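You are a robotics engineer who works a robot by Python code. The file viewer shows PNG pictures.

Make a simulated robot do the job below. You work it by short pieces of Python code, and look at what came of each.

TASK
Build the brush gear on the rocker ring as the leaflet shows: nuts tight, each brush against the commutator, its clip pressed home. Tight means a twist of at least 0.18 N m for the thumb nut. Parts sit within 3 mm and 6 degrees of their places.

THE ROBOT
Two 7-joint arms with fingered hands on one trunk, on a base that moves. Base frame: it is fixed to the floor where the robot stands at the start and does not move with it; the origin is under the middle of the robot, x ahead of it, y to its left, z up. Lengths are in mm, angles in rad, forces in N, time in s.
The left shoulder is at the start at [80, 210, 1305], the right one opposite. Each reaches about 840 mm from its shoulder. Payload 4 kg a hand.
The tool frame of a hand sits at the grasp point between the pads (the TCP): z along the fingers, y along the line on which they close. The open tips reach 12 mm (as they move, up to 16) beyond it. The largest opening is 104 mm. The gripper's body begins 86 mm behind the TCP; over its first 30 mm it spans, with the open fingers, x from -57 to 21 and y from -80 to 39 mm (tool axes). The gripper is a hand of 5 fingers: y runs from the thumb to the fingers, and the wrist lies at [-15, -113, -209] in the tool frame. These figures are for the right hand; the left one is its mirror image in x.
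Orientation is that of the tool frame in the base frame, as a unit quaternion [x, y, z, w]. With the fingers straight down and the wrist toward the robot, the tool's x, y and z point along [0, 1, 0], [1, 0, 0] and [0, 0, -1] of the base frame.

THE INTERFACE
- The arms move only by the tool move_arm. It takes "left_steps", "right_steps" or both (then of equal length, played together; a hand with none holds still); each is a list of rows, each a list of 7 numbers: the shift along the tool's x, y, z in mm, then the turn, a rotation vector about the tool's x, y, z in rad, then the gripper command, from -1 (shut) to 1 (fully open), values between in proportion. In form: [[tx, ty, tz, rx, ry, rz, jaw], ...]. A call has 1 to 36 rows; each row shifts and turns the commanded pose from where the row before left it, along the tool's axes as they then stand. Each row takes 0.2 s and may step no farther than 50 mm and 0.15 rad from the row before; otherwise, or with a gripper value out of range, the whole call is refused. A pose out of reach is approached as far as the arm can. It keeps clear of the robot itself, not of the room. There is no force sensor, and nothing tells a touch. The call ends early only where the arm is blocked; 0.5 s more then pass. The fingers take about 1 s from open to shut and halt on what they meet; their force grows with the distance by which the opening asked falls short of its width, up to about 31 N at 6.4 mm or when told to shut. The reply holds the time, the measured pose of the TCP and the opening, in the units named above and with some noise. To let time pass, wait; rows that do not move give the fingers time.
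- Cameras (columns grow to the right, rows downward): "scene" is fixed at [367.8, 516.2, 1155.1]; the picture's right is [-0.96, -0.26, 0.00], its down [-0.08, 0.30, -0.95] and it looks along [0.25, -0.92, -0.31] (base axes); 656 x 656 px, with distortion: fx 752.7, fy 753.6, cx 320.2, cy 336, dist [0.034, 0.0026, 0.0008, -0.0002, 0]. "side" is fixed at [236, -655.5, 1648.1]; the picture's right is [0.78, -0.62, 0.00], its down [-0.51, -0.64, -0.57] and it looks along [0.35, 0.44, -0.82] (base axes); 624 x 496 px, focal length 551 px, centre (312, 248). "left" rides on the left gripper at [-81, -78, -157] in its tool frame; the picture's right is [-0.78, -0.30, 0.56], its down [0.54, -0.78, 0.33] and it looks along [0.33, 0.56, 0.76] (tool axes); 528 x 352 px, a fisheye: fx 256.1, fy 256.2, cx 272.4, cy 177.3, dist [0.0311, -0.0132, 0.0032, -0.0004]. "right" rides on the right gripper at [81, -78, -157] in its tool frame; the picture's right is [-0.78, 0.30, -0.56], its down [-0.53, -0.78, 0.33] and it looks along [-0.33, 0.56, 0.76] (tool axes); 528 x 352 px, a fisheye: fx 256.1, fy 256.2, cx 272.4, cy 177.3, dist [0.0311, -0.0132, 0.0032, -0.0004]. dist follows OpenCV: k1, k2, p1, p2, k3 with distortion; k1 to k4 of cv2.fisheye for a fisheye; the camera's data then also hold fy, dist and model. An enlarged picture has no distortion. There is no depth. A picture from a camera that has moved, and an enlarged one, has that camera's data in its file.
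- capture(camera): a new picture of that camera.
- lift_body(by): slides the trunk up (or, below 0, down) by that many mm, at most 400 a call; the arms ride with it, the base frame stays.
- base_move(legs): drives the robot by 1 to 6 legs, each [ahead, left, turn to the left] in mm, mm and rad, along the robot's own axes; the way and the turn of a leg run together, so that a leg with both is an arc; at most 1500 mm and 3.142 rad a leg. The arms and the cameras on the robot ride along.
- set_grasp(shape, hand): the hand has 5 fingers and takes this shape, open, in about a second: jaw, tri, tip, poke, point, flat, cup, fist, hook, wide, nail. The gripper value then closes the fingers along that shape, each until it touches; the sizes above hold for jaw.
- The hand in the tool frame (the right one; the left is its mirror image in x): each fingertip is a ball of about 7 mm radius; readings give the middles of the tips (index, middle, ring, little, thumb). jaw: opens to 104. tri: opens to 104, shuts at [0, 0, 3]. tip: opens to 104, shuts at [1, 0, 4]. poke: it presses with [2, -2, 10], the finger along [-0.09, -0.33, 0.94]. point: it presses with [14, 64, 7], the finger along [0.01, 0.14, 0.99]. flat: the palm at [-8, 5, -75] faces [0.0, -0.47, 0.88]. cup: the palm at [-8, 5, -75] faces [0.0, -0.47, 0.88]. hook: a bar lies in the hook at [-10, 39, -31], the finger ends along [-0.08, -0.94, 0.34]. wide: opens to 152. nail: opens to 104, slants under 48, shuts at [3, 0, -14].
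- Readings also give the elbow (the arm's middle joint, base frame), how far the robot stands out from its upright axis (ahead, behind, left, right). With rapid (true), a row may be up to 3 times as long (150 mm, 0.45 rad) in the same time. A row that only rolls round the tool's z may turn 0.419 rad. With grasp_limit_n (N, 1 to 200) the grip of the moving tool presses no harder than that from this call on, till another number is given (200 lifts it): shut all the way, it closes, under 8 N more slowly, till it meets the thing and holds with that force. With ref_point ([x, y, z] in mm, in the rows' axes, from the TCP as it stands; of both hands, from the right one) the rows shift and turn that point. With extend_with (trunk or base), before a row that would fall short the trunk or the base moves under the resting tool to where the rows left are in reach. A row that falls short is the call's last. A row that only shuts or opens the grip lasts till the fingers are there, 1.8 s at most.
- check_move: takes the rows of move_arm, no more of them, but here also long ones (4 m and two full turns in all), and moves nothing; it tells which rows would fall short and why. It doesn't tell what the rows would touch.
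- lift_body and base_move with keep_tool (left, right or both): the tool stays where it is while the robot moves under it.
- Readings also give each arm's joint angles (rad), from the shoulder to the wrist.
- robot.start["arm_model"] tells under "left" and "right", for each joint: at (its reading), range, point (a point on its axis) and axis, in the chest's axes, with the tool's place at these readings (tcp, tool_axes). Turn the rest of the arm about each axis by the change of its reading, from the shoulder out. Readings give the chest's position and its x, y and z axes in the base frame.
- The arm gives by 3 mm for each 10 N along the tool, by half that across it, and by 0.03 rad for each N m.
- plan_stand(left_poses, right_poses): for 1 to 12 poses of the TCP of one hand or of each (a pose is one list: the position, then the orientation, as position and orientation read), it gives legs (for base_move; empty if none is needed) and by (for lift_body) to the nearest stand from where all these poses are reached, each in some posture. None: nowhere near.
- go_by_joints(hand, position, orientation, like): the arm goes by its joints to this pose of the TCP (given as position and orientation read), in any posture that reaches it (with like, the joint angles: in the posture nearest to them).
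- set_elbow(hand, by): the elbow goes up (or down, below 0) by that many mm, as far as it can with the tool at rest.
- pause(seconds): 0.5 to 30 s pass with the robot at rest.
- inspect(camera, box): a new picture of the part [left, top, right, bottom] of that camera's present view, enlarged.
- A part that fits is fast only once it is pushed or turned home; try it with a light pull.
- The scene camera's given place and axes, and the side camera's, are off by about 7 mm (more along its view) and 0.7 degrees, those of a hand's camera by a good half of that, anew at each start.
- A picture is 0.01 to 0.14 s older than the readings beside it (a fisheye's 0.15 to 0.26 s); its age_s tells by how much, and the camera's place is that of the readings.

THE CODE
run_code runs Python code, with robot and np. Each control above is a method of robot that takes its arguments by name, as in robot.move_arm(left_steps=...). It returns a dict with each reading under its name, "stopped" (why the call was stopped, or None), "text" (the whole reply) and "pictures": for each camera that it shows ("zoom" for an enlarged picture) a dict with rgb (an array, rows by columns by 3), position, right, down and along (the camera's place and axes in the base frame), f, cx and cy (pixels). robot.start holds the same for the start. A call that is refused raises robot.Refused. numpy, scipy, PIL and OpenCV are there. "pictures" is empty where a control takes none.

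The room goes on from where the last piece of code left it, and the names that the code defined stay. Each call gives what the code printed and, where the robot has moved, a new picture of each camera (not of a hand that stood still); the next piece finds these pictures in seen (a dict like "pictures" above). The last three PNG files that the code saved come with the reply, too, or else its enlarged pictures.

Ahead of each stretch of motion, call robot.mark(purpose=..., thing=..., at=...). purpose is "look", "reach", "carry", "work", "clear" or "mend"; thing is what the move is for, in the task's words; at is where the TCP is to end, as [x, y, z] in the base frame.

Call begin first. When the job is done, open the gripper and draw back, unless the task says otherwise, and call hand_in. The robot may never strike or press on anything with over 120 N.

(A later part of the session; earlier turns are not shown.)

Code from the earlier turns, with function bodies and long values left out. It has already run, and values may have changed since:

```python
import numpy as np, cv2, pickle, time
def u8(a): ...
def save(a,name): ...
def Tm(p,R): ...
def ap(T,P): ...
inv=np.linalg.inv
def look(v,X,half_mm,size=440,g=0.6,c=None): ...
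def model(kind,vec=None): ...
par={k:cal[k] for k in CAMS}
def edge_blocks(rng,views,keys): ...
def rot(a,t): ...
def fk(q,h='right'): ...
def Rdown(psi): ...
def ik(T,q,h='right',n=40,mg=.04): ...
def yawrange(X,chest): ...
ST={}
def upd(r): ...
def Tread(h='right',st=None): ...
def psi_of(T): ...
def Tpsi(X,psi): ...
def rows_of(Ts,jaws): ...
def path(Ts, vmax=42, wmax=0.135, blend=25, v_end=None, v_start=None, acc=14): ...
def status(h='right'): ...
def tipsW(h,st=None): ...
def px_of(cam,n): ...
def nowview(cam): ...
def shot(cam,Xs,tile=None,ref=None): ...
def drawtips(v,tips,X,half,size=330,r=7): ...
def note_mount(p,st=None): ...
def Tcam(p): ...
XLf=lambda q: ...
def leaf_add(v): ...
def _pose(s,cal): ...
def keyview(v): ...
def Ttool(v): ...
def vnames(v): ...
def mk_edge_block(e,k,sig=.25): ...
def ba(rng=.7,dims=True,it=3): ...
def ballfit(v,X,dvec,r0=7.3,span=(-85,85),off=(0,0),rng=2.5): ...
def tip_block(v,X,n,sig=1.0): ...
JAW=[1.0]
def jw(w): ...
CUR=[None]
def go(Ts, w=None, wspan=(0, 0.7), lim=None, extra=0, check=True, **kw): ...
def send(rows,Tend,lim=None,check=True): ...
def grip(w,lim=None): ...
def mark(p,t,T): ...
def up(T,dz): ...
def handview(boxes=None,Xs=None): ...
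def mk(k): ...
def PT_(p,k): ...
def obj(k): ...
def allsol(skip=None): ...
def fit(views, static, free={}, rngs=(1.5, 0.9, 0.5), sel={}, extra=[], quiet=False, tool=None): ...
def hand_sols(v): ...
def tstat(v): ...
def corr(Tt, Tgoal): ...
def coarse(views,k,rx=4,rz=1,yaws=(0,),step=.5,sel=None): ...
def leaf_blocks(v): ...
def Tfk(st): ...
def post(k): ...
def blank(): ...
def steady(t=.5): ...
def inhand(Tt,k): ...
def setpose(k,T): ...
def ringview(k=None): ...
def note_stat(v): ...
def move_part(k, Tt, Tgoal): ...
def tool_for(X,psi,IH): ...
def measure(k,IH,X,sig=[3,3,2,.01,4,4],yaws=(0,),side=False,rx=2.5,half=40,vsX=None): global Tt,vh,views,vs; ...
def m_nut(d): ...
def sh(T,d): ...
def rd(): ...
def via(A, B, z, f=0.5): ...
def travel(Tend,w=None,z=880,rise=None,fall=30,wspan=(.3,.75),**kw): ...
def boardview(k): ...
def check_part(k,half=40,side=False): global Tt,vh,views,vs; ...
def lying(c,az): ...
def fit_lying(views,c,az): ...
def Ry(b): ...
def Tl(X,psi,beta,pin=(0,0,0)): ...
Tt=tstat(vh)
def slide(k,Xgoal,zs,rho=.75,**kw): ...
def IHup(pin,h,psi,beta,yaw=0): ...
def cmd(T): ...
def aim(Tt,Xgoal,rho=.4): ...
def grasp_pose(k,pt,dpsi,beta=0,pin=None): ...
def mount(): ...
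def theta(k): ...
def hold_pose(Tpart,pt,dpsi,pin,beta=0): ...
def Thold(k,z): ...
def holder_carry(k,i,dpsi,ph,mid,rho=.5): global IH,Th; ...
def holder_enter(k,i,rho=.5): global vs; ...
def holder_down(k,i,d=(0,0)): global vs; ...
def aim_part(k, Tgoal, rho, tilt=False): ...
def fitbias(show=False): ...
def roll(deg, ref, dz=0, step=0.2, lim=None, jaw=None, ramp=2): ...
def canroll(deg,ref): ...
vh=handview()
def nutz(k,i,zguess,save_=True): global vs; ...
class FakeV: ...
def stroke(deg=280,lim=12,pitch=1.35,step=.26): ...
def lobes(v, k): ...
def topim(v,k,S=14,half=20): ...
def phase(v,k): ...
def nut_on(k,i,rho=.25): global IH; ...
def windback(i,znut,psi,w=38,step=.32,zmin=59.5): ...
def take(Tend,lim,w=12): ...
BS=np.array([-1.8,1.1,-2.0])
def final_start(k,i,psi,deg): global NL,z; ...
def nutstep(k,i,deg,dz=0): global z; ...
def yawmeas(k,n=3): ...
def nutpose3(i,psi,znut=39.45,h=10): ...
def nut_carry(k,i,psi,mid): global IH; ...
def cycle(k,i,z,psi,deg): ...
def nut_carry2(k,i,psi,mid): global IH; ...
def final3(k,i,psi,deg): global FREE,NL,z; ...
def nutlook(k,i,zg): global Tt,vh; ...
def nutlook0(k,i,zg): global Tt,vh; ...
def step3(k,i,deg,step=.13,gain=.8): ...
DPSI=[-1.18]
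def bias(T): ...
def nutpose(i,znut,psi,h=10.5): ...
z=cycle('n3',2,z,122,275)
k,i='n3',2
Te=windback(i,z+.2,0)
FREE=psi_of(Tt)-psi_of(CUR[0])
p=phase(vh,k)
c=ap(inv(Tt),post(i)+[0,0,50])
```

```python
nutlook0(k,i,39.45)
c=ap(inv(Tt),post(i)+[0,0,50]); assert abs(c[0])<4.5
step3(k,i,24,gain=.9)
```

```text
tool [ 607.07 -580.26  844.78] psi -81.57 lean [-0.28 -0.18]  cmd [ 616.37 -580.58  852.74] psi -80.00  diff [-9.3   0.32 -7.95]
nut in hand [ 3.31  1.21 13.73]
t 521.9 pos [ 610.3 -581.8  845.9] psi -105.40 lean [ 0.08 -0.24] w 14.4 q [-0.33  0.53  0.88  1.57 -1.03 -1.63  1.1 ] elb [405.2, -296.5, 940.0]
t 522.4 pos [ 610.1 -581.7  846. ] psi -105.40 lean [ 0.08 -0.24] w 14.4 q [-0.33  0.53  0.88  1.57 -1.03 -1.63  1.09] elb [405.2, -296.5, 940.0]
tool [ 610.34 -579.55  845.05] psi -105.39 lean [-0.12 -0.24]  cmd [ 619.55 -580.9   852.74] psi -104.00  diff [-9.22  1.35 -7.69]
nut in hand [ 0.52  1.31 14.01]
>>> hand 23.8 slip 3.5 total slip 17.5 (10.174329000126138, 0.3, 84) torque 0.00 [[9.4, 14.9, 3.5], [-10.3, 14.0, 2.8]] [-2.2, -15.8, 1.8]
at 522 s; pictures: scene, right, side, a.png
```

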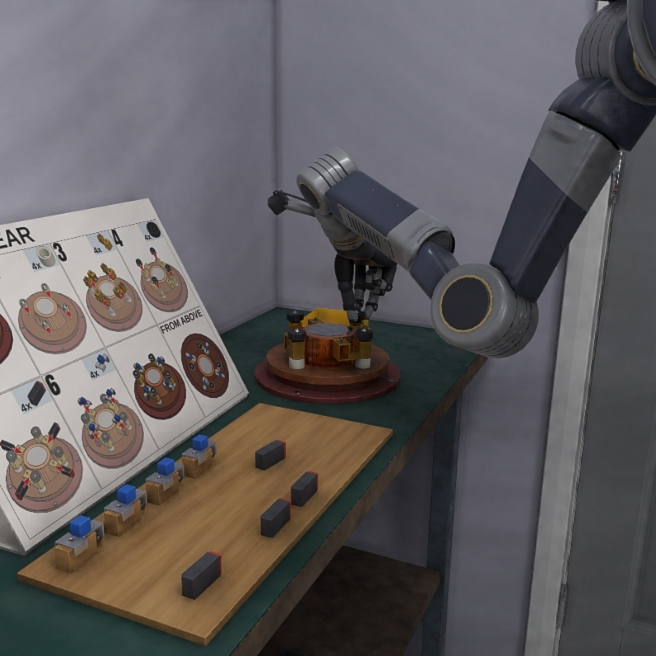

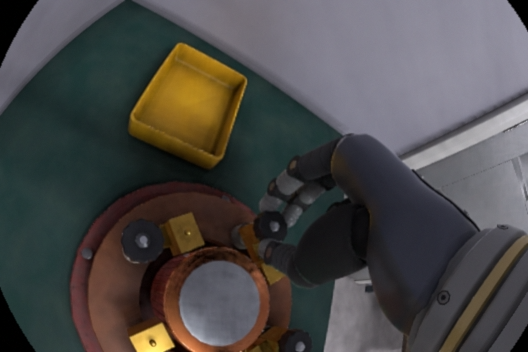

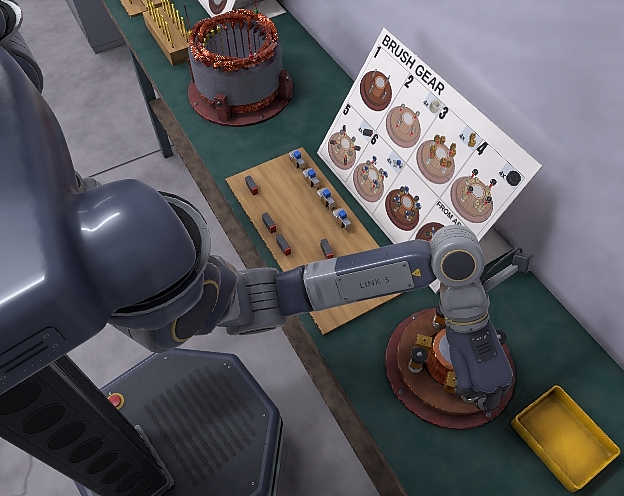

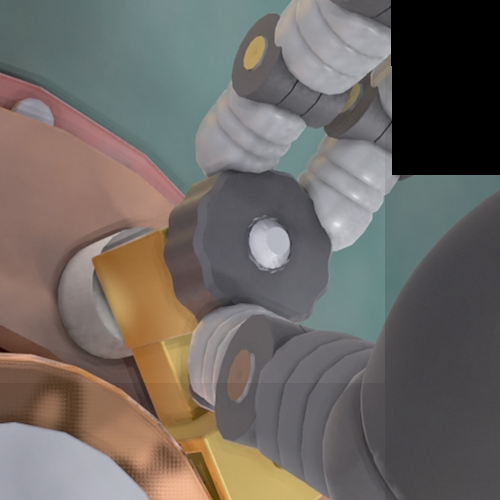

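```python
step3(k,i,22,gain=.3)
```

```text
t 524.0 pos [ 609.9 -578.7  844.1] psi -127.34 lean [-0.33 -0.25] w 14.3 q [-0.25  0.68  0.89  1.38 -1.19 -1.77  1.42] elb [444.6, -296.2, 965.0]
t 524.5 pos [ 608.  -580.8  844.5] psi -127.70 lean [-0.54  0.19] w 13.5 q [-0.25  0.68  0.89  1.38 -1.19 -1.77  1.42] elb [444.6, -296.2, 965.0]
tool [ 609.44 -579.31  845.18] psi -127.40 lean [-0.44 -0.04]  cmd [ 619.76 -581.28  852.74] psi -126.00  diff [-10.32   1.97  -7.56]
nut in hand [ 1.93  0.66 14.13]
>>> hand 22.0 slip 12.7 total slip 30.2 (0.8318070937531603, 0.27, 128) torque -0.01 [[13.4, 15.6, 4.4], [-10.0, 12.7, 3.6]] [-1.7, -16.4, 2.1]
at 524 s; pictures: scene, right, side, a.png
```

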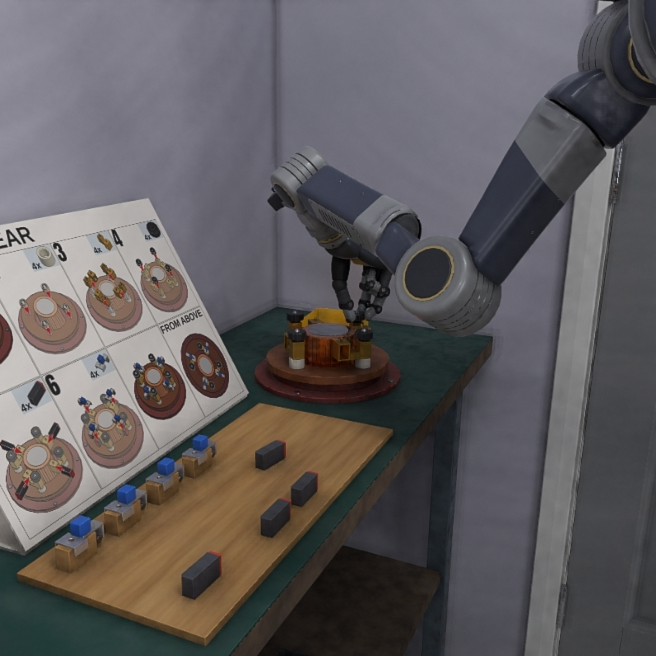

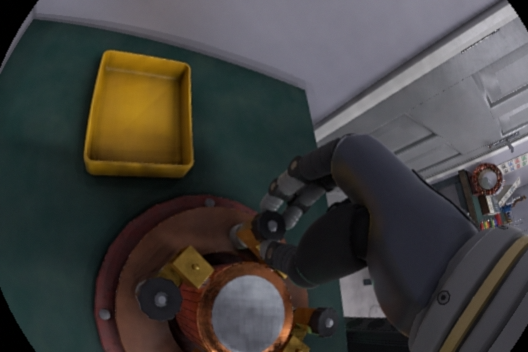

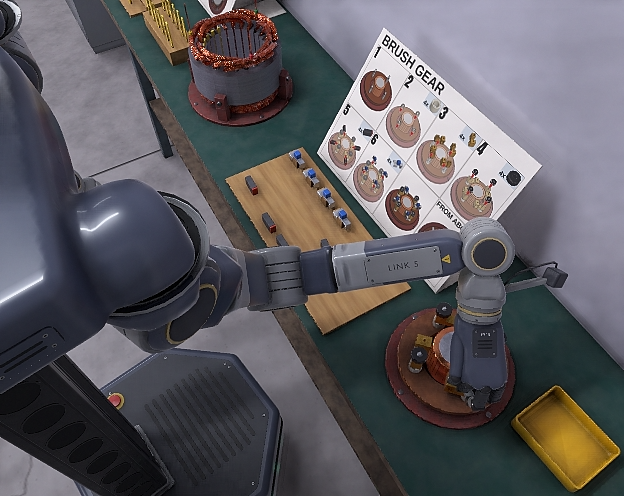

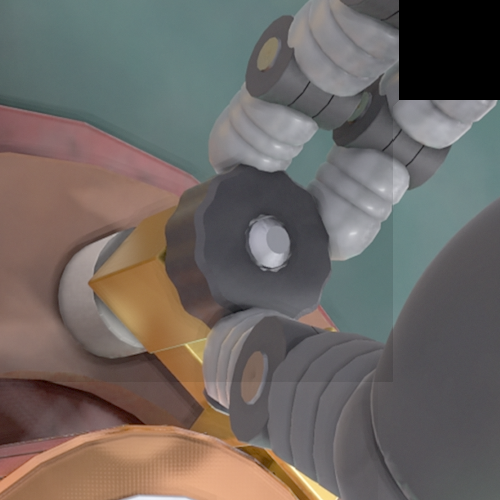

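```python
nutlook0(k,i,39.45); a0=psi_of(Tt); P0=Tt[:3,3].copy()
grip(36); steady(.6); nutlook0(k,i,39.45); print(psi_of(Tt)-a0, Tt[:3,3]-P0, phase(vh,k),'torque',np.radians(a0-psi_of(Tt))/.03)
print('n2',phase(vh,'n2'),'n4',phase(vh,'n4'))
save(u8(look(vh,post(i)+[0,0,48],40,500)[0]),'a.png')
```

```text
tool [ 609.45 -579.32  845.18] psi -127.40 lean [-0.44 -0.04]  cmd [ 619.76 -581.28  852.74] psi -126.00  diff [-10.31   1.96  -7.56]
nut in hand [ 1.92  0.66 14.13]
t 526.0 pos [ 614.2 -580.3  844.6] psi -127.56 lean [0.04 0.11] w 38.3 q [-0.24  0.69  0.89  1.37 -1.19 -1.76  1.42] elb [449.7, -299.9, 966.3]
tips [[8.4, 24.8, 3.9], [-9.2, 24.9, 3.6], [-25.4, -8.8, -57.4], [-35.6, -8.8, -62.6], [0.3, -26.2, 3.6]]
t 526.6 pos [ 614.  -580.3  844.5] psi -127.56 lean [0.04 0.11] w 38.0 q [-0.24  0.69  0.89  1.37 -1.19 -1.76  1.42] elb [449.7, -299.9, 966.3]
tool [ 614.01 -580.12  845.07] psi -127.50 lean [-0.12  0.11]  cmd [ 619.76 -581.28  852.74] psi -126.00  diff [-5.75  1.16 -7.66]
nut in hand [-2.23  2.88 14.04]
-0.10304878012397012 [ 4.56 -0.8  -0.1 ] (3.1950007297394465, 0.3, 233) torque 0.05995135011089897
n2 (17.79770800390316, 0.31, 360) n4 (21.20449595573284, 0.32, 220)
at 527 s; pictures: scene, right, side, a.png
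```

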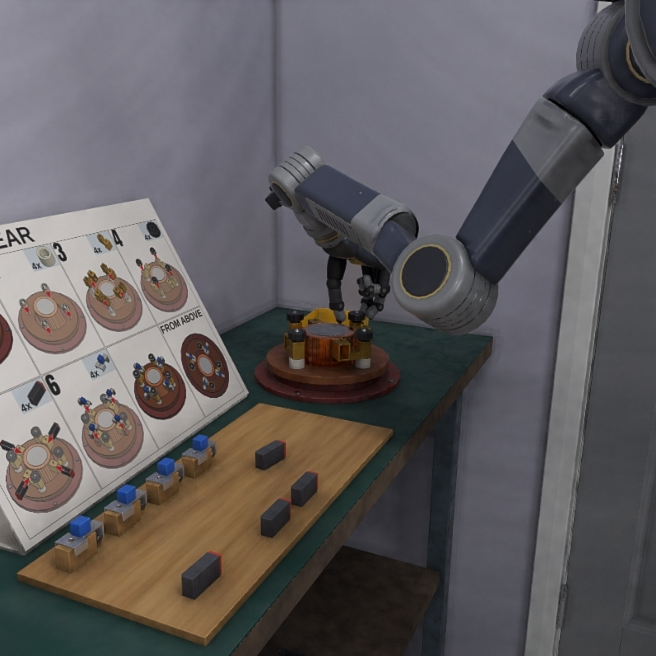

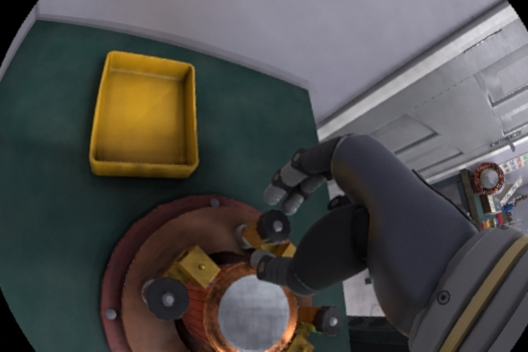

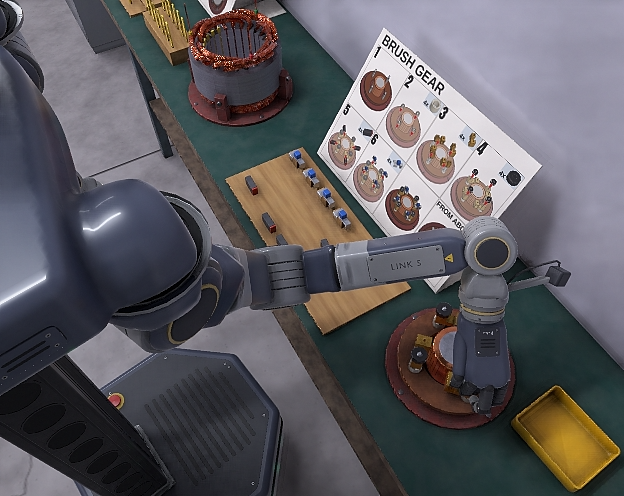

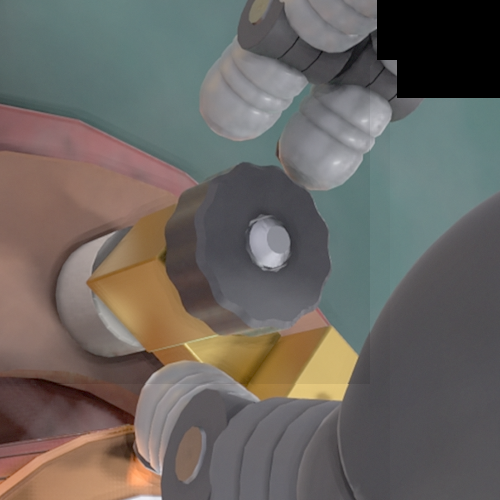

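```python
mark('work','thumb nut',CUR[0])
T=aim(Tt,Tl(post(i)+[0,0,50],psi_of(Tt),0,[.3,.4,3.9])[:3,3],1.0)
go([T],vmax=4,acc=4); nutlook(k,i,39.45); FREE=psi_of(Tt)-psi_of(CUR[0]); p=phase(vh,k); NL=[(psi_of(Tt),p,0.)]; print(FREE,p)
c=ap(inv(Tt),post(i)+[0,0,50]); assert np.abs(c[:2]-[.3,.4]).max()<1.6
grip(0,200); step3(k,i,26,gain=0.3)
```

```text
t 527.2 pos [ 610.7 -580.8  846.4] psi -127.56 lean [0.04 0.11] w 38.0 q [-0.24  0.68  0.89  1.39 -1.19 -1.77  1.41] elb [446.9, -300.0, 962.7]
t 527.7 pos [ 610.6 -581.   845.9] psi -127.56 lean [0.04 0.11] w 38.0 q [-0.24  0.68  0.89  1.39 -1.19 -1.77  1.41] elb [448.3, -300.0, 963.6]
tool [ 610.41 -580.28  845.98] psi -127.47 lean [-0.13  0.12]  cmd [ 616.22 -581.68  853.15] psi -126.00  diff [-5.81  1.4  -7.17]
nut in hand [ 0.54  0.56 14.94]
-1.4675464454615934 (2.7216767470696337, 0.3, 210)
t 529.4 pos [ 608.  -580.3  846.4] psi -127.92 lean [-0.22  0.07] w 14.0 q [-0.24  0.68  0.89  1.39 -1.19 -1.77  1.42] elb [448.3, -300.0, 963.6]
tips [[9.6, 13.8, 3.7], [-5.8, 14.9, 4.2], [-25.0, -7.1, -61.9], [-35.5, -7.6, -67.1], [1.2, -18.4, 3.4]]
t 531.3 pos [ 610.5 -581.6  846. ] psi -153.09 lean [-0.06 -0.1 ] w 12.8 q [-0.17  0.91  1.08  1.16 -1.41 -1.84  1.78] elb [502.2, -299.5, 1013.7]
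t 531.8 pos [ 610.3 -581.1  846. ] psi -153.03 lean [-0.06 -0.1 ] w 12.9 q [-0.18  0.91  1.08  1.16 -1.41 -1.84  1.78] elb [498.8, -301.7, 1008.6]
tool [ 611.04 -581.46  845.73] psi -152.94 lean [-0.2   0.07]  cmd [ 616.43 -581.94  853.15] psi -152.00  diff [-5.39  0.49 -7.42]
nut in hand [-0.61  0.28 14.69]
>>> hand 25.5 slip 18.8 total slip 18.8 (26.031487905209666, 0.29, 190) torque 0.31 [[9.4, 13.1, 4.2], [-8.4, 15.3, 4.2]] [-3.6, -16.2, 2.8]
at 532 s; pictures: scene, right, side, a.png
```

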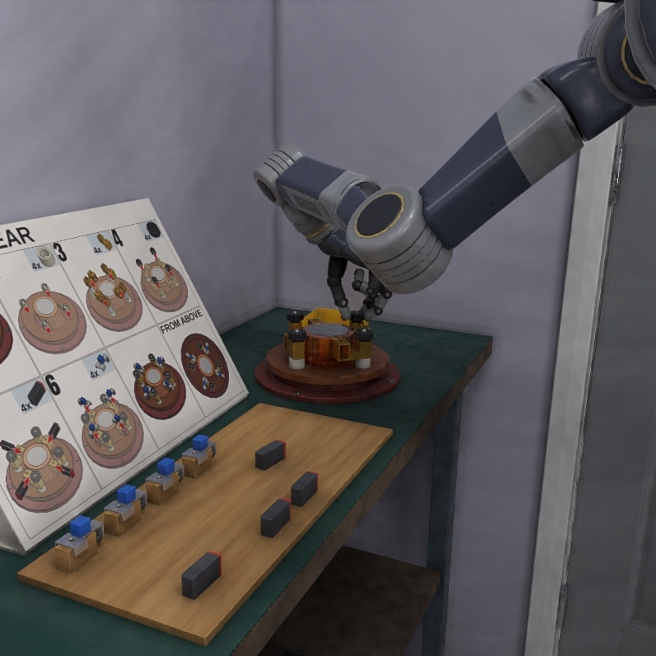

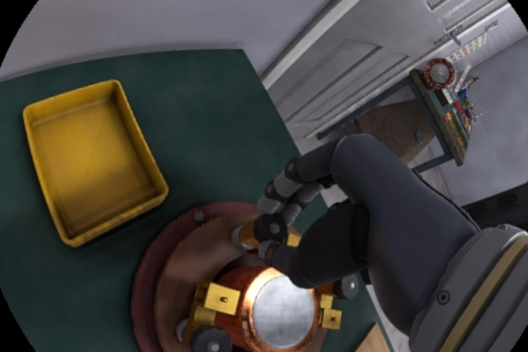

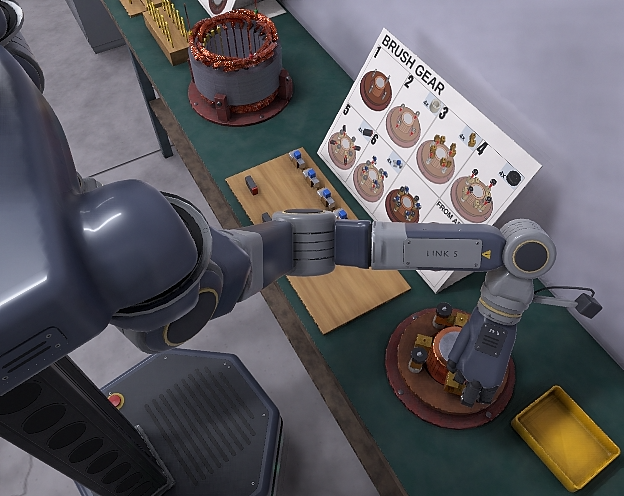

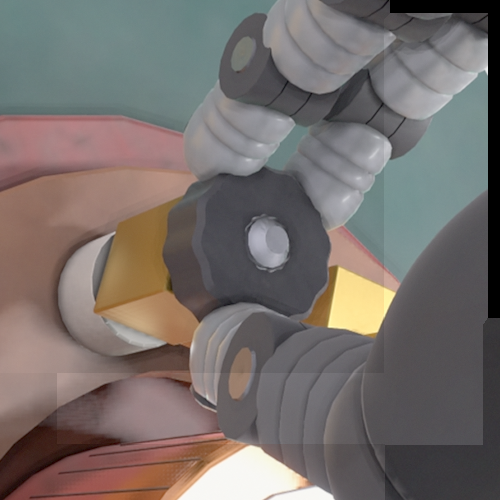

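```python
mark('clear','thumb nut',CUR[0])
nutlook0(k,i,39.45); a0=psi_of(Tt); P0=Tt[:3,3].copy()
grip(38); steady(.5); nutlook0(k,i,39.45); print(psi_of(Tt)-a0, Tt[:3,3]-P0, phase(vh,k),'torque',np.radians(a0-psi_of(Tt))/.03)
print('n2',phase(vh,'n2'),'n4',phase(vh,'n4'))
z=nutz(k,i,39.4)
```

```text
tool [ 611.03 -581.45  845.74] psi -152.94 lean [-0.2   0.06]  cmd [ 616.43 -581.94  853.15] psi -152.00  diff [-5.39  0.5  -7.41]
nut in hand [-0.61  0.28 14.7 ]
t 533.3 pos [ 610.  -580.8  844.4] psi -153.34 lean [-0.26  0.02] w 37.9 q [-0.17  0.91  1.08  1.16 -1.41 -1.85  1.78] elb [500.7, -298.1, 1012.0]
tips [[8.4, 26.2, 3.8], [-8.3, 26.7, 3.9], [-25.3, -6.2, -57.4], [-37.2, -7.0, -62.9], [0.2, -26.8, 1.9]]
t 533.8 pos [ 610.  -580.8  844.4] psi -153.34 lean [-0.26  0.02] w 37.9 q [-0.17  0.91  1.08  1.16 -1.41 -1.85  1.78] elb [499.9, -298.2, 1010.4]
tool [ 610.32 -580.62  845.71] psi -153.38 lean [-0.18  0.14]  cmd [ 616.43 -581.94  853.15] psi -152.00  diff [-6.11  1.32 -7.44]
nut in hand [ 0.47  0.02 14.67]
-0.4385739667229984 [-0.72  0.82 -0.03] (23.381048244538924, 0.26, 356) torque 0.25515199109494563
n2 (17.567454470437312, 0.29, 252) n4 (23.1603989128752, 0.31, 206)
nut z 39.27 69 [-0.09 -0.01]
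at 534 s; pictures: scene, right, side, a.png
```

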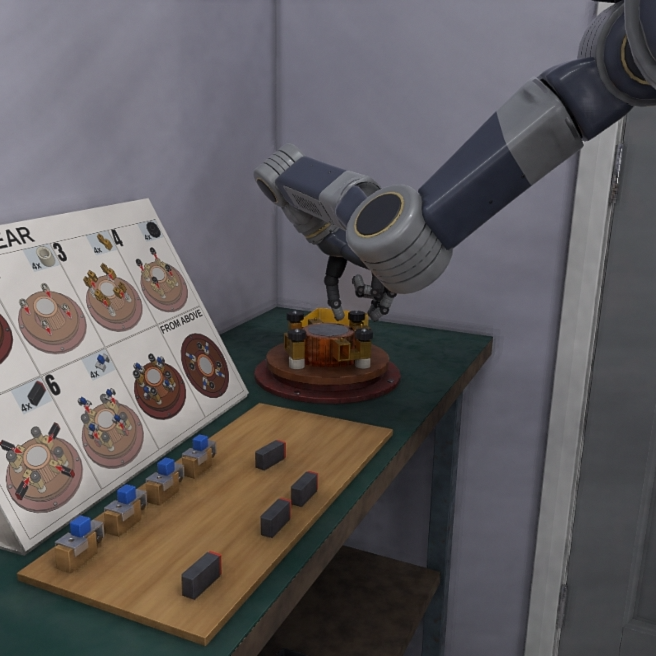

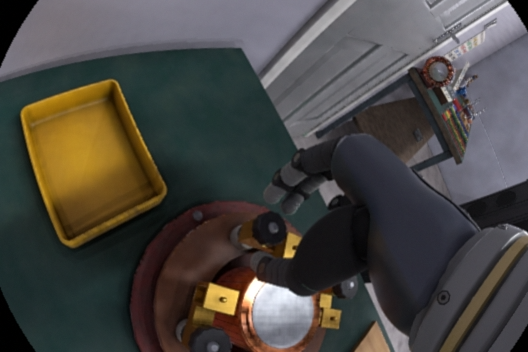

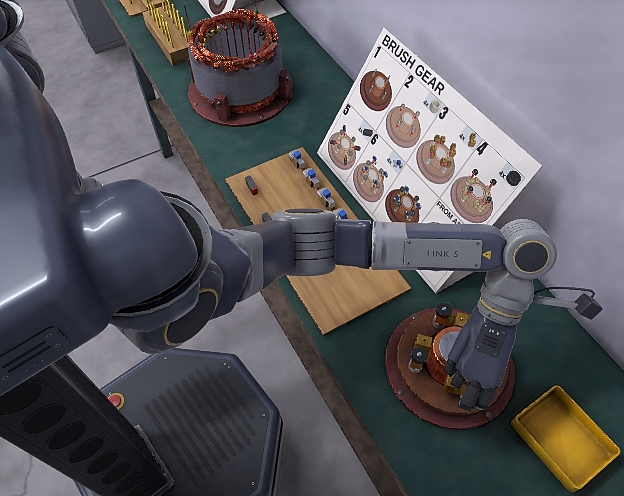

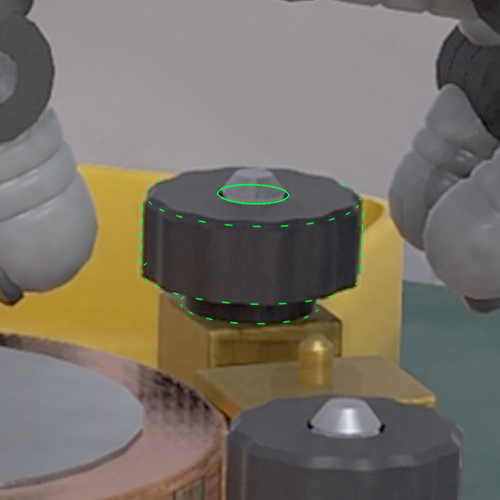

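```python
BS[:]=[-3.2,-0.6,-7.5]; DPSI[0]=-1.4
k,i='n4',1
Tn=nutpose(1,39.45,-68)
mark('reach','thumb nut',sh(Tn,bias(Tn)))
go([up(CUR[0],26),up(Tn,26),up(Tn,12)],vmax=25,blend=10)
nutlook(k,i,39.4)
T=aim(Tt,Tl(post(i)+[0,0,50],psi_of(Tt),0,[.3,.4,3.9])[:3,3],.4)
go([T],vmax=6,acc=4); nutlook(k,i,39.4); FREE=psi_of(Tt)-psi_of(CUR[0]); p=phase(vh,k); NL=[(psi_of(Tt),p,0.)]; print(FREE,p)
c=ap(inv(Tt),post(i)+[0,0,50]); assert np.abs(c[:2]-[.3,.4]).max()<1.6
mark('work','thumb nut',Tt)
grip(0,200); step3(k,i,26,gain=0.3)
```

```text
t 537.1 pos [ 579.4 -492.5  857.1] psi -69.61 lean [-0.15  0.21] w 37.9 q [-1.13  0.29  1.44  2.02 -0.75 -1.54  0.66] elb [296.1, -274.2, 916.9]
t 537.6 pos [ 579.1 -492.6  856.7] psi -69.61 lean [-0.15  0.21] w 37.9 q [-1.13  0.29  1.44  2.02 -0.75 -1.54  0.67] elb [296.1, -274.2, 916.9]
tool [ 578.03 -492.02  857.38] psi -69.62 lean [-0.33  0.32]  cmd [ 582.98 -492.88  864.94] psi -68.00  diff [-4.95  0.86 -7.56]
nut in hand [ 1.38  0.04 26.38]
t 538.4 pos [ 579.5 -491.8  846. ] psi -69.61 lean [-0.15  0.21] w 37.9 q [-1.19  0.25  1.49  1.99 -0.72 -1.52  0.72] elb [286.3, -281.5, 913.2]
t 538.9 pos [ 579.4 -491.8  846.2] psi -69.61 lean [-0.15  0.21] w 37.9 q [-1.19  0.25  1.49  1.99 -0.72 -1.53  0.71] elb [286.3, -281.5, 913.2]
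tool [ 579.34 -491.46  845.64] psi -69.58 lean [-0.31  0.28]  cmd [ 583.15 -492.41  853.01] psi -68.00  diff [-3.81  0.95 -7.38]
nut in hand [-0.09  0.01 14.65]
-1.5827409693536936 (21.93361251154778, 0.28, 358)
t 540.4 pos [ 579.3 -491.6  845.9] psi -69.72 lean [-0.29  0.3 ] w 15.1 q [-1.2   0.25  1.49  1.99 -0.72 -1.53  0.72] elb [284.2, -279.7, 911.5]
tips [[9.2, 15.0, 3.8], [-6.8, 16.0, 3.9], [-25.2, -7.3, -60.8], [-36.2, -6.9, -67.5], [0.6, -19.0, 2.4]]
t 542.2 pos [ 578.8 -491.9  844.7] psi -95.39 lean [ 0.11 -0.12] w 12.6 q [-0.98  0.49  1.34  1.83 -1.09 -1.6   1.04] elb [336.5, -232.0, 938.1]
t 542.7 pos [ 579.1 -491.6  844.7] psi -95.04 lean [-0.01 -0.11] w 13.0 q [-0.98  0.49  1.34  1.84 -1.09 -1.6   1.03] elb [336.5, -232.0, 938.1]
tool [ 578.56 -490.75  845.62] psi -95.23 lean [-0.09 -0.04]  cmd [ 583.24 -492.26  853.01] psi -94.00  diff [-4.69  1.51 -7.39]
nut in hand [ 0.71  0.6  14.58]
>>> hand 25.6 slip 24.5 total slip 24.5 (20.784428655588655, 0.3, 158) torque 0.20 [[10.2, 14.2, 3.9], [-7.7, 15.4, 4.0]] [-4.0, -17.2, 1.4]
at 543 s; pictures: scene, right, side, a.png
```

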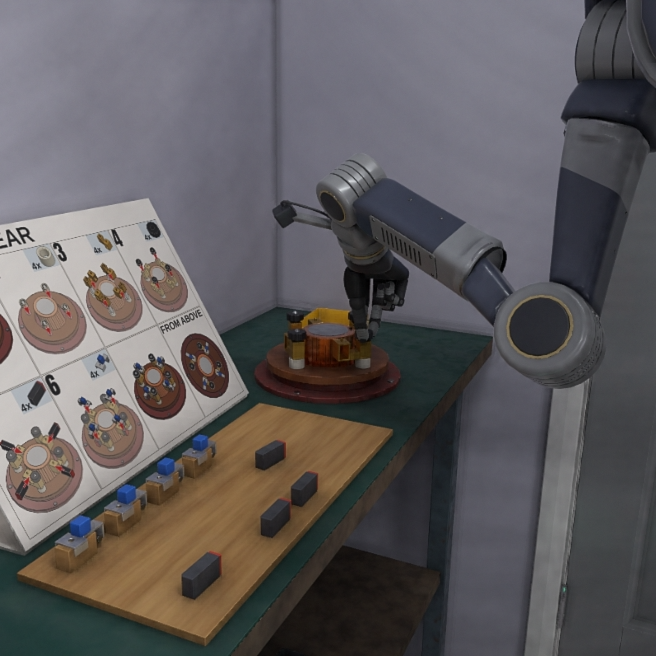

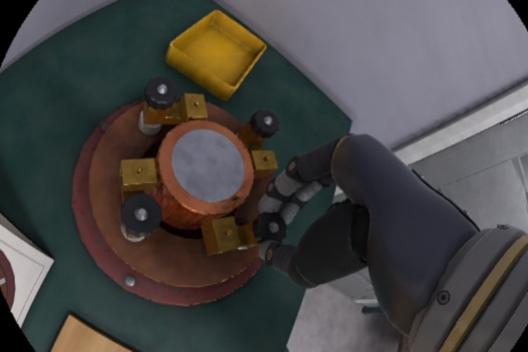

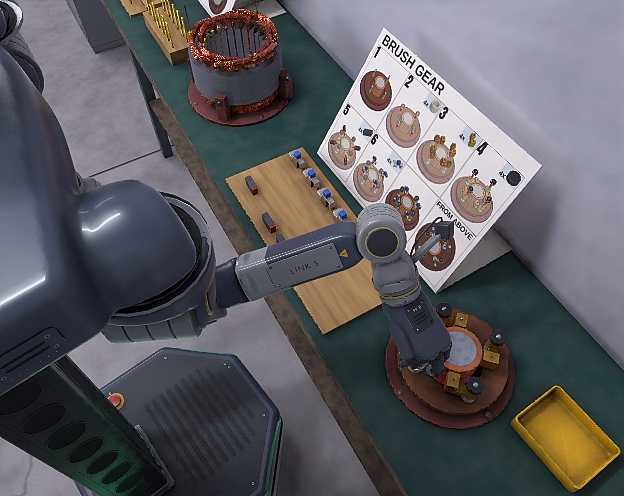

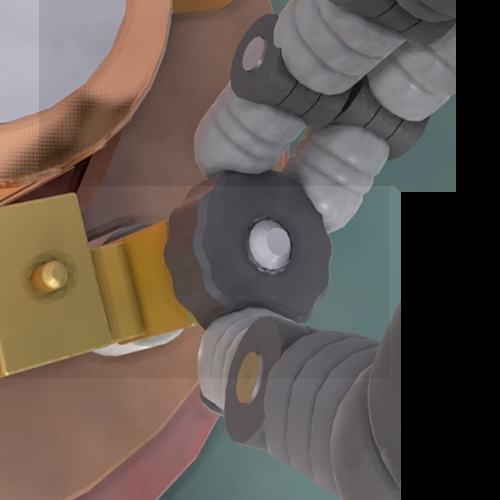

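```python
step3(k,i,7,gain=0.5)
nutlook0(k,i,39.45); a0=psi_of(Tt); P0=Tt[:3,3].copy()
mark('clear','thumb nut',Tt)
grip(38); steady(.5); nutlook0(k,i,39.45); print(psi_of(Tt)-a0, Tt[:3,3]-P0, phase(vh,k),'torque',np.radians(a0-psi_of(Tt))/.03)
print([phase(vh,j) for j in ('n1','n2','n3')])
```

```text
t 543.8 pos [ 577.1 -492.1  845.6] psi -102.40 lean [-0.47 -0.06] w 14.0 q [-0.92  0.55  1.31  1.78 -1.17 -1.64  1.12] elb [354.1, -222.6, 945.5]
t 544.3 pos [ 575.5 -491.2  845.5] psi -102.40 lean [-0.46  0.05] w 13.4 q [-0.92  0.55  1.31  1.78 -1.17 -1.64  1.12] elb [352.8, -226.6, 943.9]
tool [ 575.36 -490.75  845.69] psi -102.42 lean [-0.58  0.1 ]  cmd [ 583.63 -492.41  853.01] psi -101.00  diff [-8.26  1.65 -7.33]
nut in hand [ 4.03 -0.17 14.61]
>>> hand 7.2 slip 7.4 total slip 31.9 (21.003581203535695, 0.23, 127) torque 0.09 [[8.0, 16.4, 4.0], [-11.2, 10.8, 2.3]] [-1.2, -17.3, 3.4]
tool [ 575.36 -490.76  845.69] psi -102.42 lean [-0.58  0.1 ]  cmd [ 583.63 -492.41  853.01] psi -101.00  diff [-8.26  1.65 -7.33]
nut in hand [ 4.03 -0.17 14.61]
t 545.8 pos [ 579.5 -490.4  846.3] psi -102.52 lean [-0.22  0.14] w 39.7 q [-0.91  0.56  1.31  1.78 -1.18 -1.64  1.12] elb [354.5, -223.3, 947.7]
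tips [[7.8, 26.4, 3.5], [-8.9, 26.2, 4.0], [-24.5, -6.3, -56.7], [-37.3, -7.2, -63.1], [-0.2, -27.6, 3.4]]
t 546.4 pos [ 579.3 -490.4  846.3] psi -102.52 lean [-0.22  0.14] w 39.7 q [-0.91  0.56  1.31  1.78 -1.18 -1.64  1.12] elb [355.9, -222.9, 949.6]
tool [ 579.31 -490.48  846.17] psi -102.58 lean [-0.34  0.09]  cmd [ 583.63 -492.41  853.01] psi -101.00  diff [-4.32  1.92 -6.85]
nut in hand [ 0.18  0.95 15.13]
-0.1582192135850562 [3.94 0.27 0.48] (23.246849829332714, 0.26, 240) torque 0.0920482072325124
[(17.09594161886477, 0.29, 360), (17.538729699262426, 0.26, 269), (23.510390211881393, 0.23, 358)]
at 546 s; pictures: scene, right, side, a.png
```

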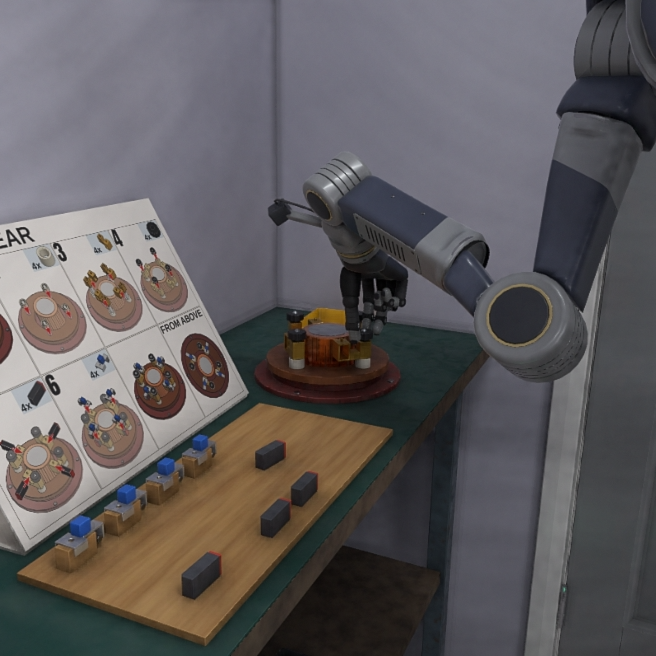

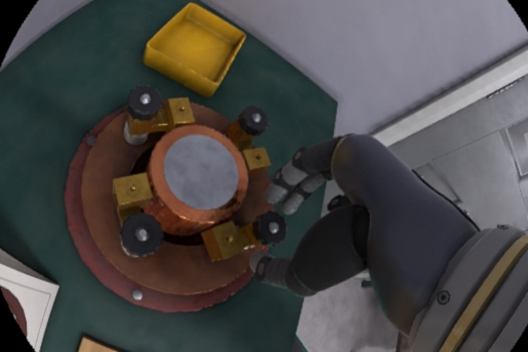

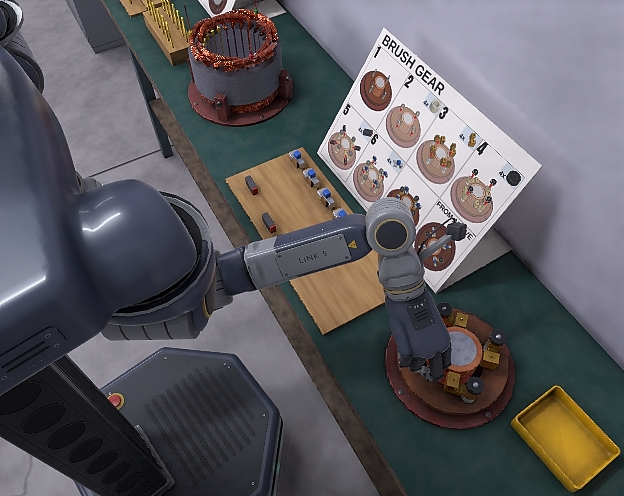

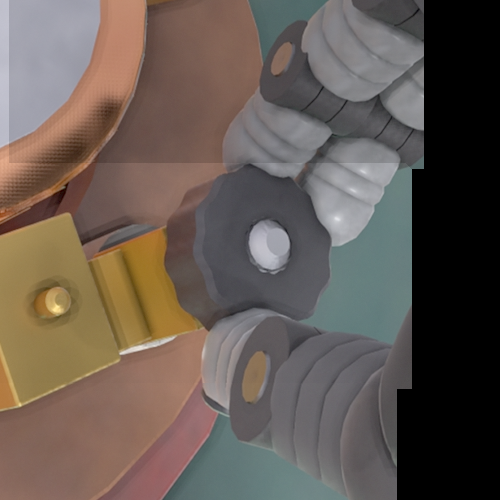

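```python
def step4(k,i,deg,xs,step=.14):
    d=Tt[:3,:3]@np.r_[xs,0,0]; d[2]=0
    T=sh(CUR[0]@Tm([0,.4,0],rot([0,0,1],np.radians(deg)))@Tm([0,-.4,0],np.eye(3)),d)
    go([T],wmax=step); nutlook(k,i,39.45); p=phase(vh,k); a=psi_of(Tt)
    print('>>>',p,'torque %.2f'%(np.radians(a-psi_of(CUR[0])-FREE)/.03),ST['right_fingertips'][:2],ST['right_fingertips'][4])
    save(u8(look(vh,post(i)+[0,0,48],40,500)[0]),'a.png')
mark('work','thumb nut',Tt)
FREE=psi_of(Tt)-psi_of(CUR[0])
grip(0,200); step4(k,i,22,1.6)
```

```text
t 548.0 pos [ 579.9 -491.1  845.1] psi -102.74 lean [-0.35 -0.08] w 18.0 q [-0.91  0.56  1.31  1.77 -1.18 -1.64  1.13] elb [355.9, -222.9, 949.6]
tips [[9.8, 15.5, 3.3], [-7.7, 15.3, 2.8], [-25.6, -7.6, -59.2], [-36.3, -8.3, -66.0], [0.7, -17.4, 1.9]]
t 549.8 pos [ 580.4 -493.1  845.5] psi -124.66 lean [-0.36 -0.01] w 16.2 q [-0.74  0.71  1.26  1.6  -1.35 -1.75  1.42] elb [404.1, -215.1, 974.5]
t 550.3 pos [ 580.3 -493.   845.5] psi -124.44 lean [-0.58  0.06] w 16.0 q [-0.74  0.71  1.26  1.61 -1.35 -1.75  1.42] elb [404.1, -215.1, 974.5]
tool [ 580.27 -491.03  845.67] psi -124.59 lean [-0.44  0.04]  cmd [ 585.33 -492.81  853.01] psi -123.00  diff [-5.06  1.78 -7.35]
nut in hand [-0.57  0.89 14.64]
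>>> (20.792662905343732, 0.22, 153) torque -0.01 [[8.6, 13.6, 3.4], [-3.4, 16.3, 3.8]] [-4.2, -17.9, 1.9]
at 550 s; pictures: scene, right, side, a.png
```

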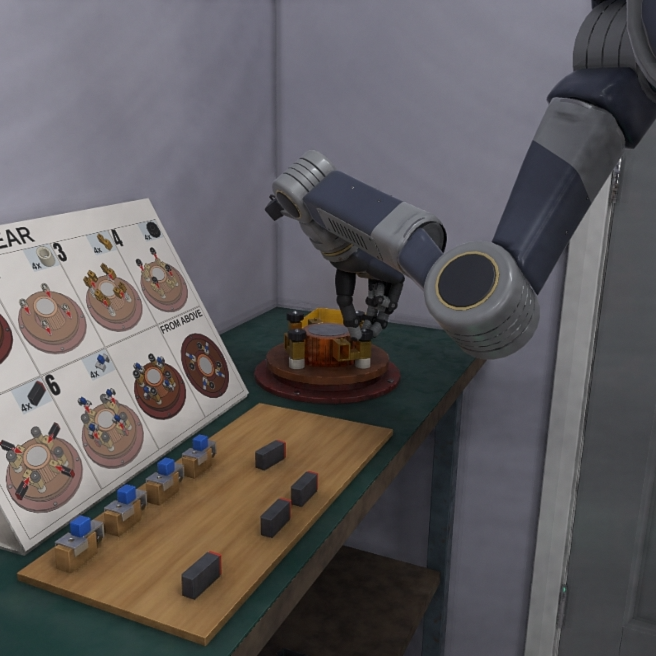

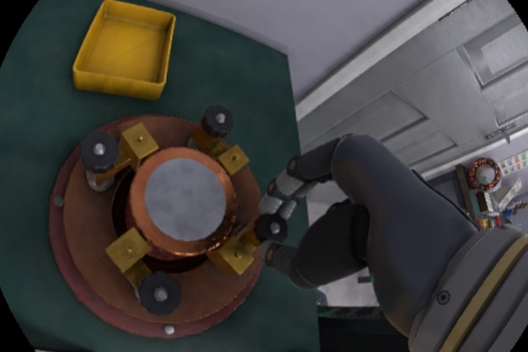

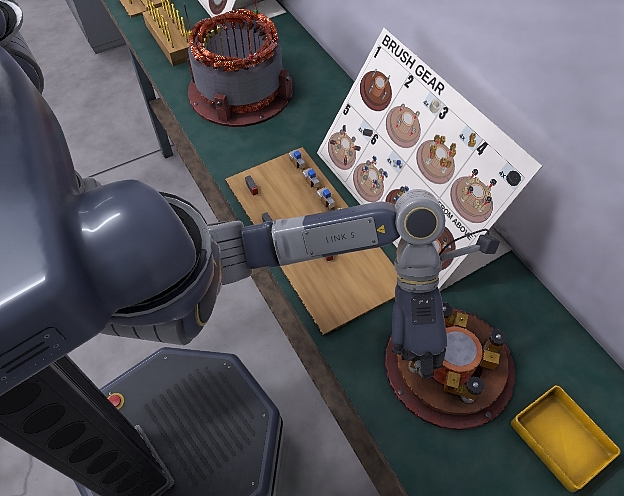

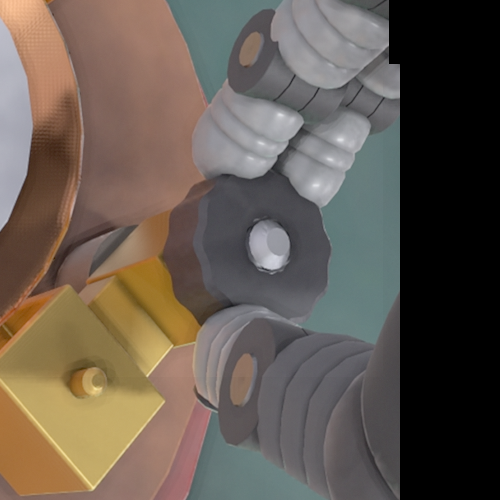

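```python
nutlook0(k,i,39.45); a0=psi_of(Tt); P0=Tt[:3,3].copy()
mark('clear','thumb nut',Tt)
grip(36); steady(.5); nutlook0(k,i,39.45); print(psi_of(Tt)-a0, Tt[:3,3]-P0, phase(vh,k),'torque',np.radians(a0-psi_of(Tt))/.03)
print([phase(vh,j) for j in ('n1','n2','n3')])
```

```text
tool [ 580.27 -491.04  845.66] psi -124.59 lean [-0.44  0.04]  cmd [ 585.33 -492.81  853.01] psi -123.00  diff [-5.06  1.77 -7.35]
nut in hand [-0.57  0.88 14.63]
t 551.8 pos [ 581.7 -491.5  845.7] psi -124.44 lean [-0.29  0.21] w 36.7 q [-0.74  0.71  1.26  1.6  -1.35 -1.75  1.42] elb [404.1, -215.1, 974.5]
tips [[8.8, 24.5, 4.2], [-8.4, 25.1, 4.2], [-24.9, -7.5, -57.6], [-36.1, -7.6, -62.6], [-0.9, -25.2, 2.1]]
t 552.3 pos [ 581.6 -491.5  845.7] psi -124.44 lean [-0.29  0.21] w 37.1 q [-0.74  0.71  1.26  1.6  -1.35 -1.75  1.42] elb [404.1, -215.1, 974.5]
tool [ 581.46 -490.4   845.35] psi -124.58 lean [-0.37  0.21]  cmd [ 585.33 -492.81  853.01] psi -123.00  diff [-3.87  2.41 -7.67]
nut in hand [-1.18  2.13 14.32]
0.015818461415861407 [ 1.19  0.64 -0.32] (22.51857289055129, 0.25, 244) torque -0.009202807810215518
[(15.731038955499438, 0.26, 360), (16.593225500947376, 0.28, 242), (22.53045000273388, 0.25, 360)]
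at 552 s; pictures: scene, right, side, 1749_zoom.png, 1750_zoom.png, 1751_zoom.png
```

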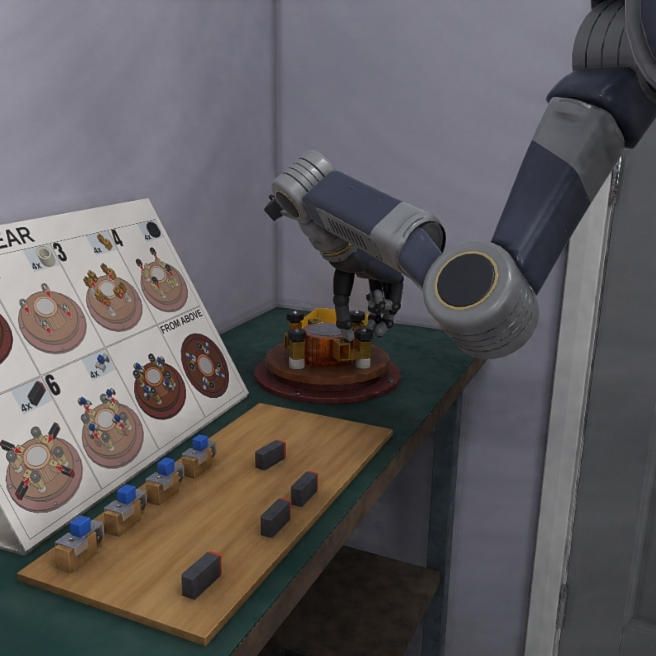

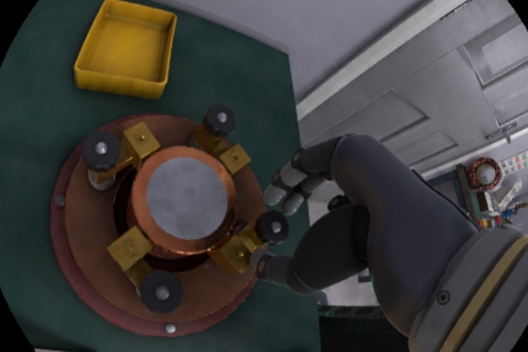

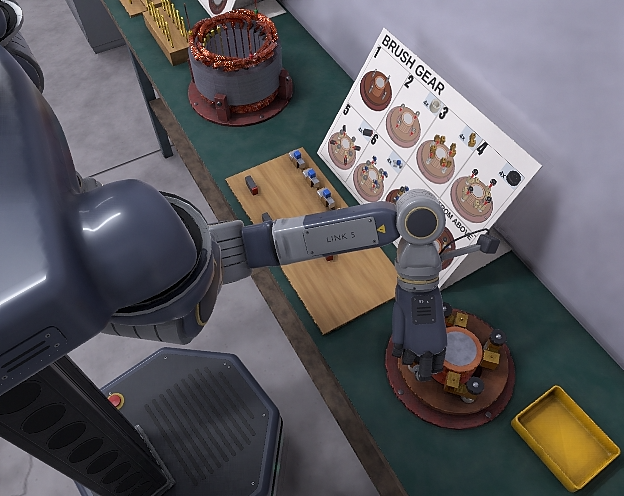

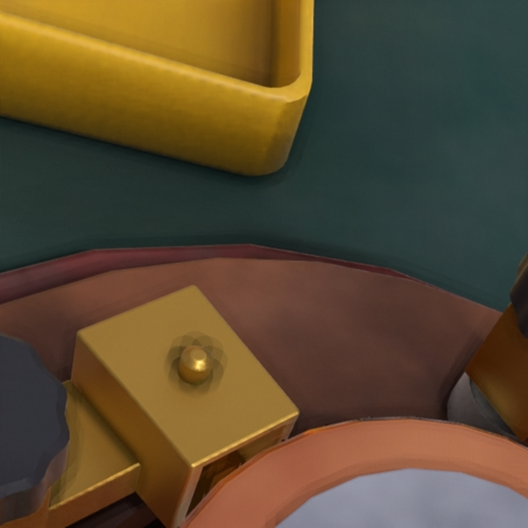

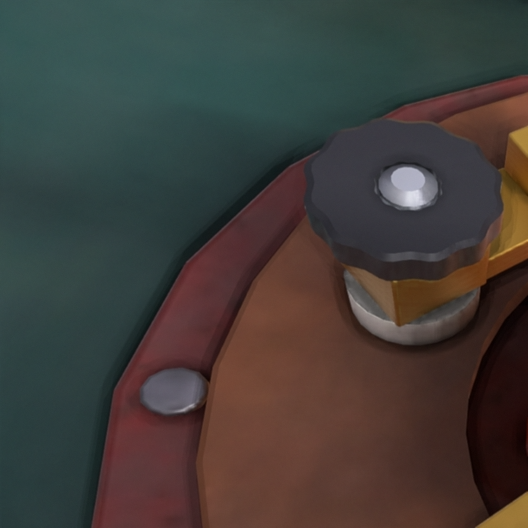

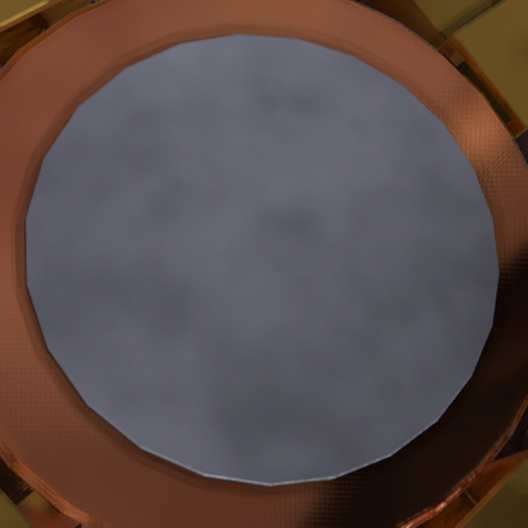

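```python
mark('work','thumb nut',Tt)
Tn=nutpose(1,39.45,-92,h=9.4); Tn=sh(Tn,.5*(bias(Tn)-(Tt[:3,3]-CUR[0][:3,3]))+rot([0,0,1],np.radians(-2))@[.4,0,0])
go([Tn],vmax=4); nutlook(k,i,39.4); FREE=psi_of(Tt)-psi_of(CUR[0]); print(FREE,phase(vh,k))
c=ap(inv(Tt),post(i)+[0,0,50]); assert np.abs(c[:2]-[0,.4]).max()<1.8
grip(0,22); step4(k,i,15,max(0,c[0]+.5))
```

```text
t 553.4 pos [ 579.7 -493.9  842.7] psi -93.44 lean [-0.34  0.12] w 37.1 q [-0.97  0.48  1.34  1.83 -1.07 -1.59  1.  ] elb [337.0, -235.4, 937.3]
t 553.9 pos [ 579.9 -493.7  842.6] psi -93.55 lean [-0.34  0.13] w 37.1 q [-0.97  0.48  1.34  1.83 -1.07 -1.59  1.01] elb [338.3, -234.7, 938.2]
tool [ 580.05 -492.66  844.73] psi -93.65 lean [-0.51  0.23]  cmd [ 583.39 -493.29  851.92] psi -92.00  diff [-3.34  0.63 -7.19]
nut in hand [-0.82 -1.13 13.76]
-1.6500382108521023 (23.08314878047532, 0.26, 222)
t 555.6 pos [ 580.5 -492.9  844.8] psi -93.55 lean [-0.34  0.13] w 18.4 q [-0.97  0.48  1.34  1.83 -1.07 -1.59  1.01] elb [336.1, -237.1, 935.8]
tips [[9.1, 12.5, 3.2], [-8.4, 15.4, 2.8], [-25.3, -6.7, -60.1], [-36.1, -7.3, -65.9], [0.4, -18.8, 1.4]]
t 557.1 pos [ 580.8 -493.2  844.7] psi -108.19 lean [-0.05 -0.34] w 17.8 q [-0.87  0.59  1.29  1.73 -1.22 -1.66  1.21] elb [367.0, -220.6, 950.4]
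t 557.6 pos [ 580.4 -493.2  844.9] psi -108.30 lean [-0.38 -0.17] w 17.3 q [-0.87  0.59  1.29  1.73 -1.22 -1.66  1.21] elb [367.0, -220.6, 950.4]
tool [ 580.24 -492.57  844.23] psi -108.27 lean [-0.22 -0.14]  cmd [ 583.49 -493.31  851.92] psi -107.00  diff [-3.25  0.74 -7.69]
nut in hand [-1.32 -0.8  13.19]
>>> (22.71985987550138, 0.17, 223) torque 0.22 [[9.1, 12.5, 3.2], [-9.2, 15.4, 3.9]] [-1.4, -19.3, 2.0]
at 558 s; pictures: scene, right, side, a.png
```

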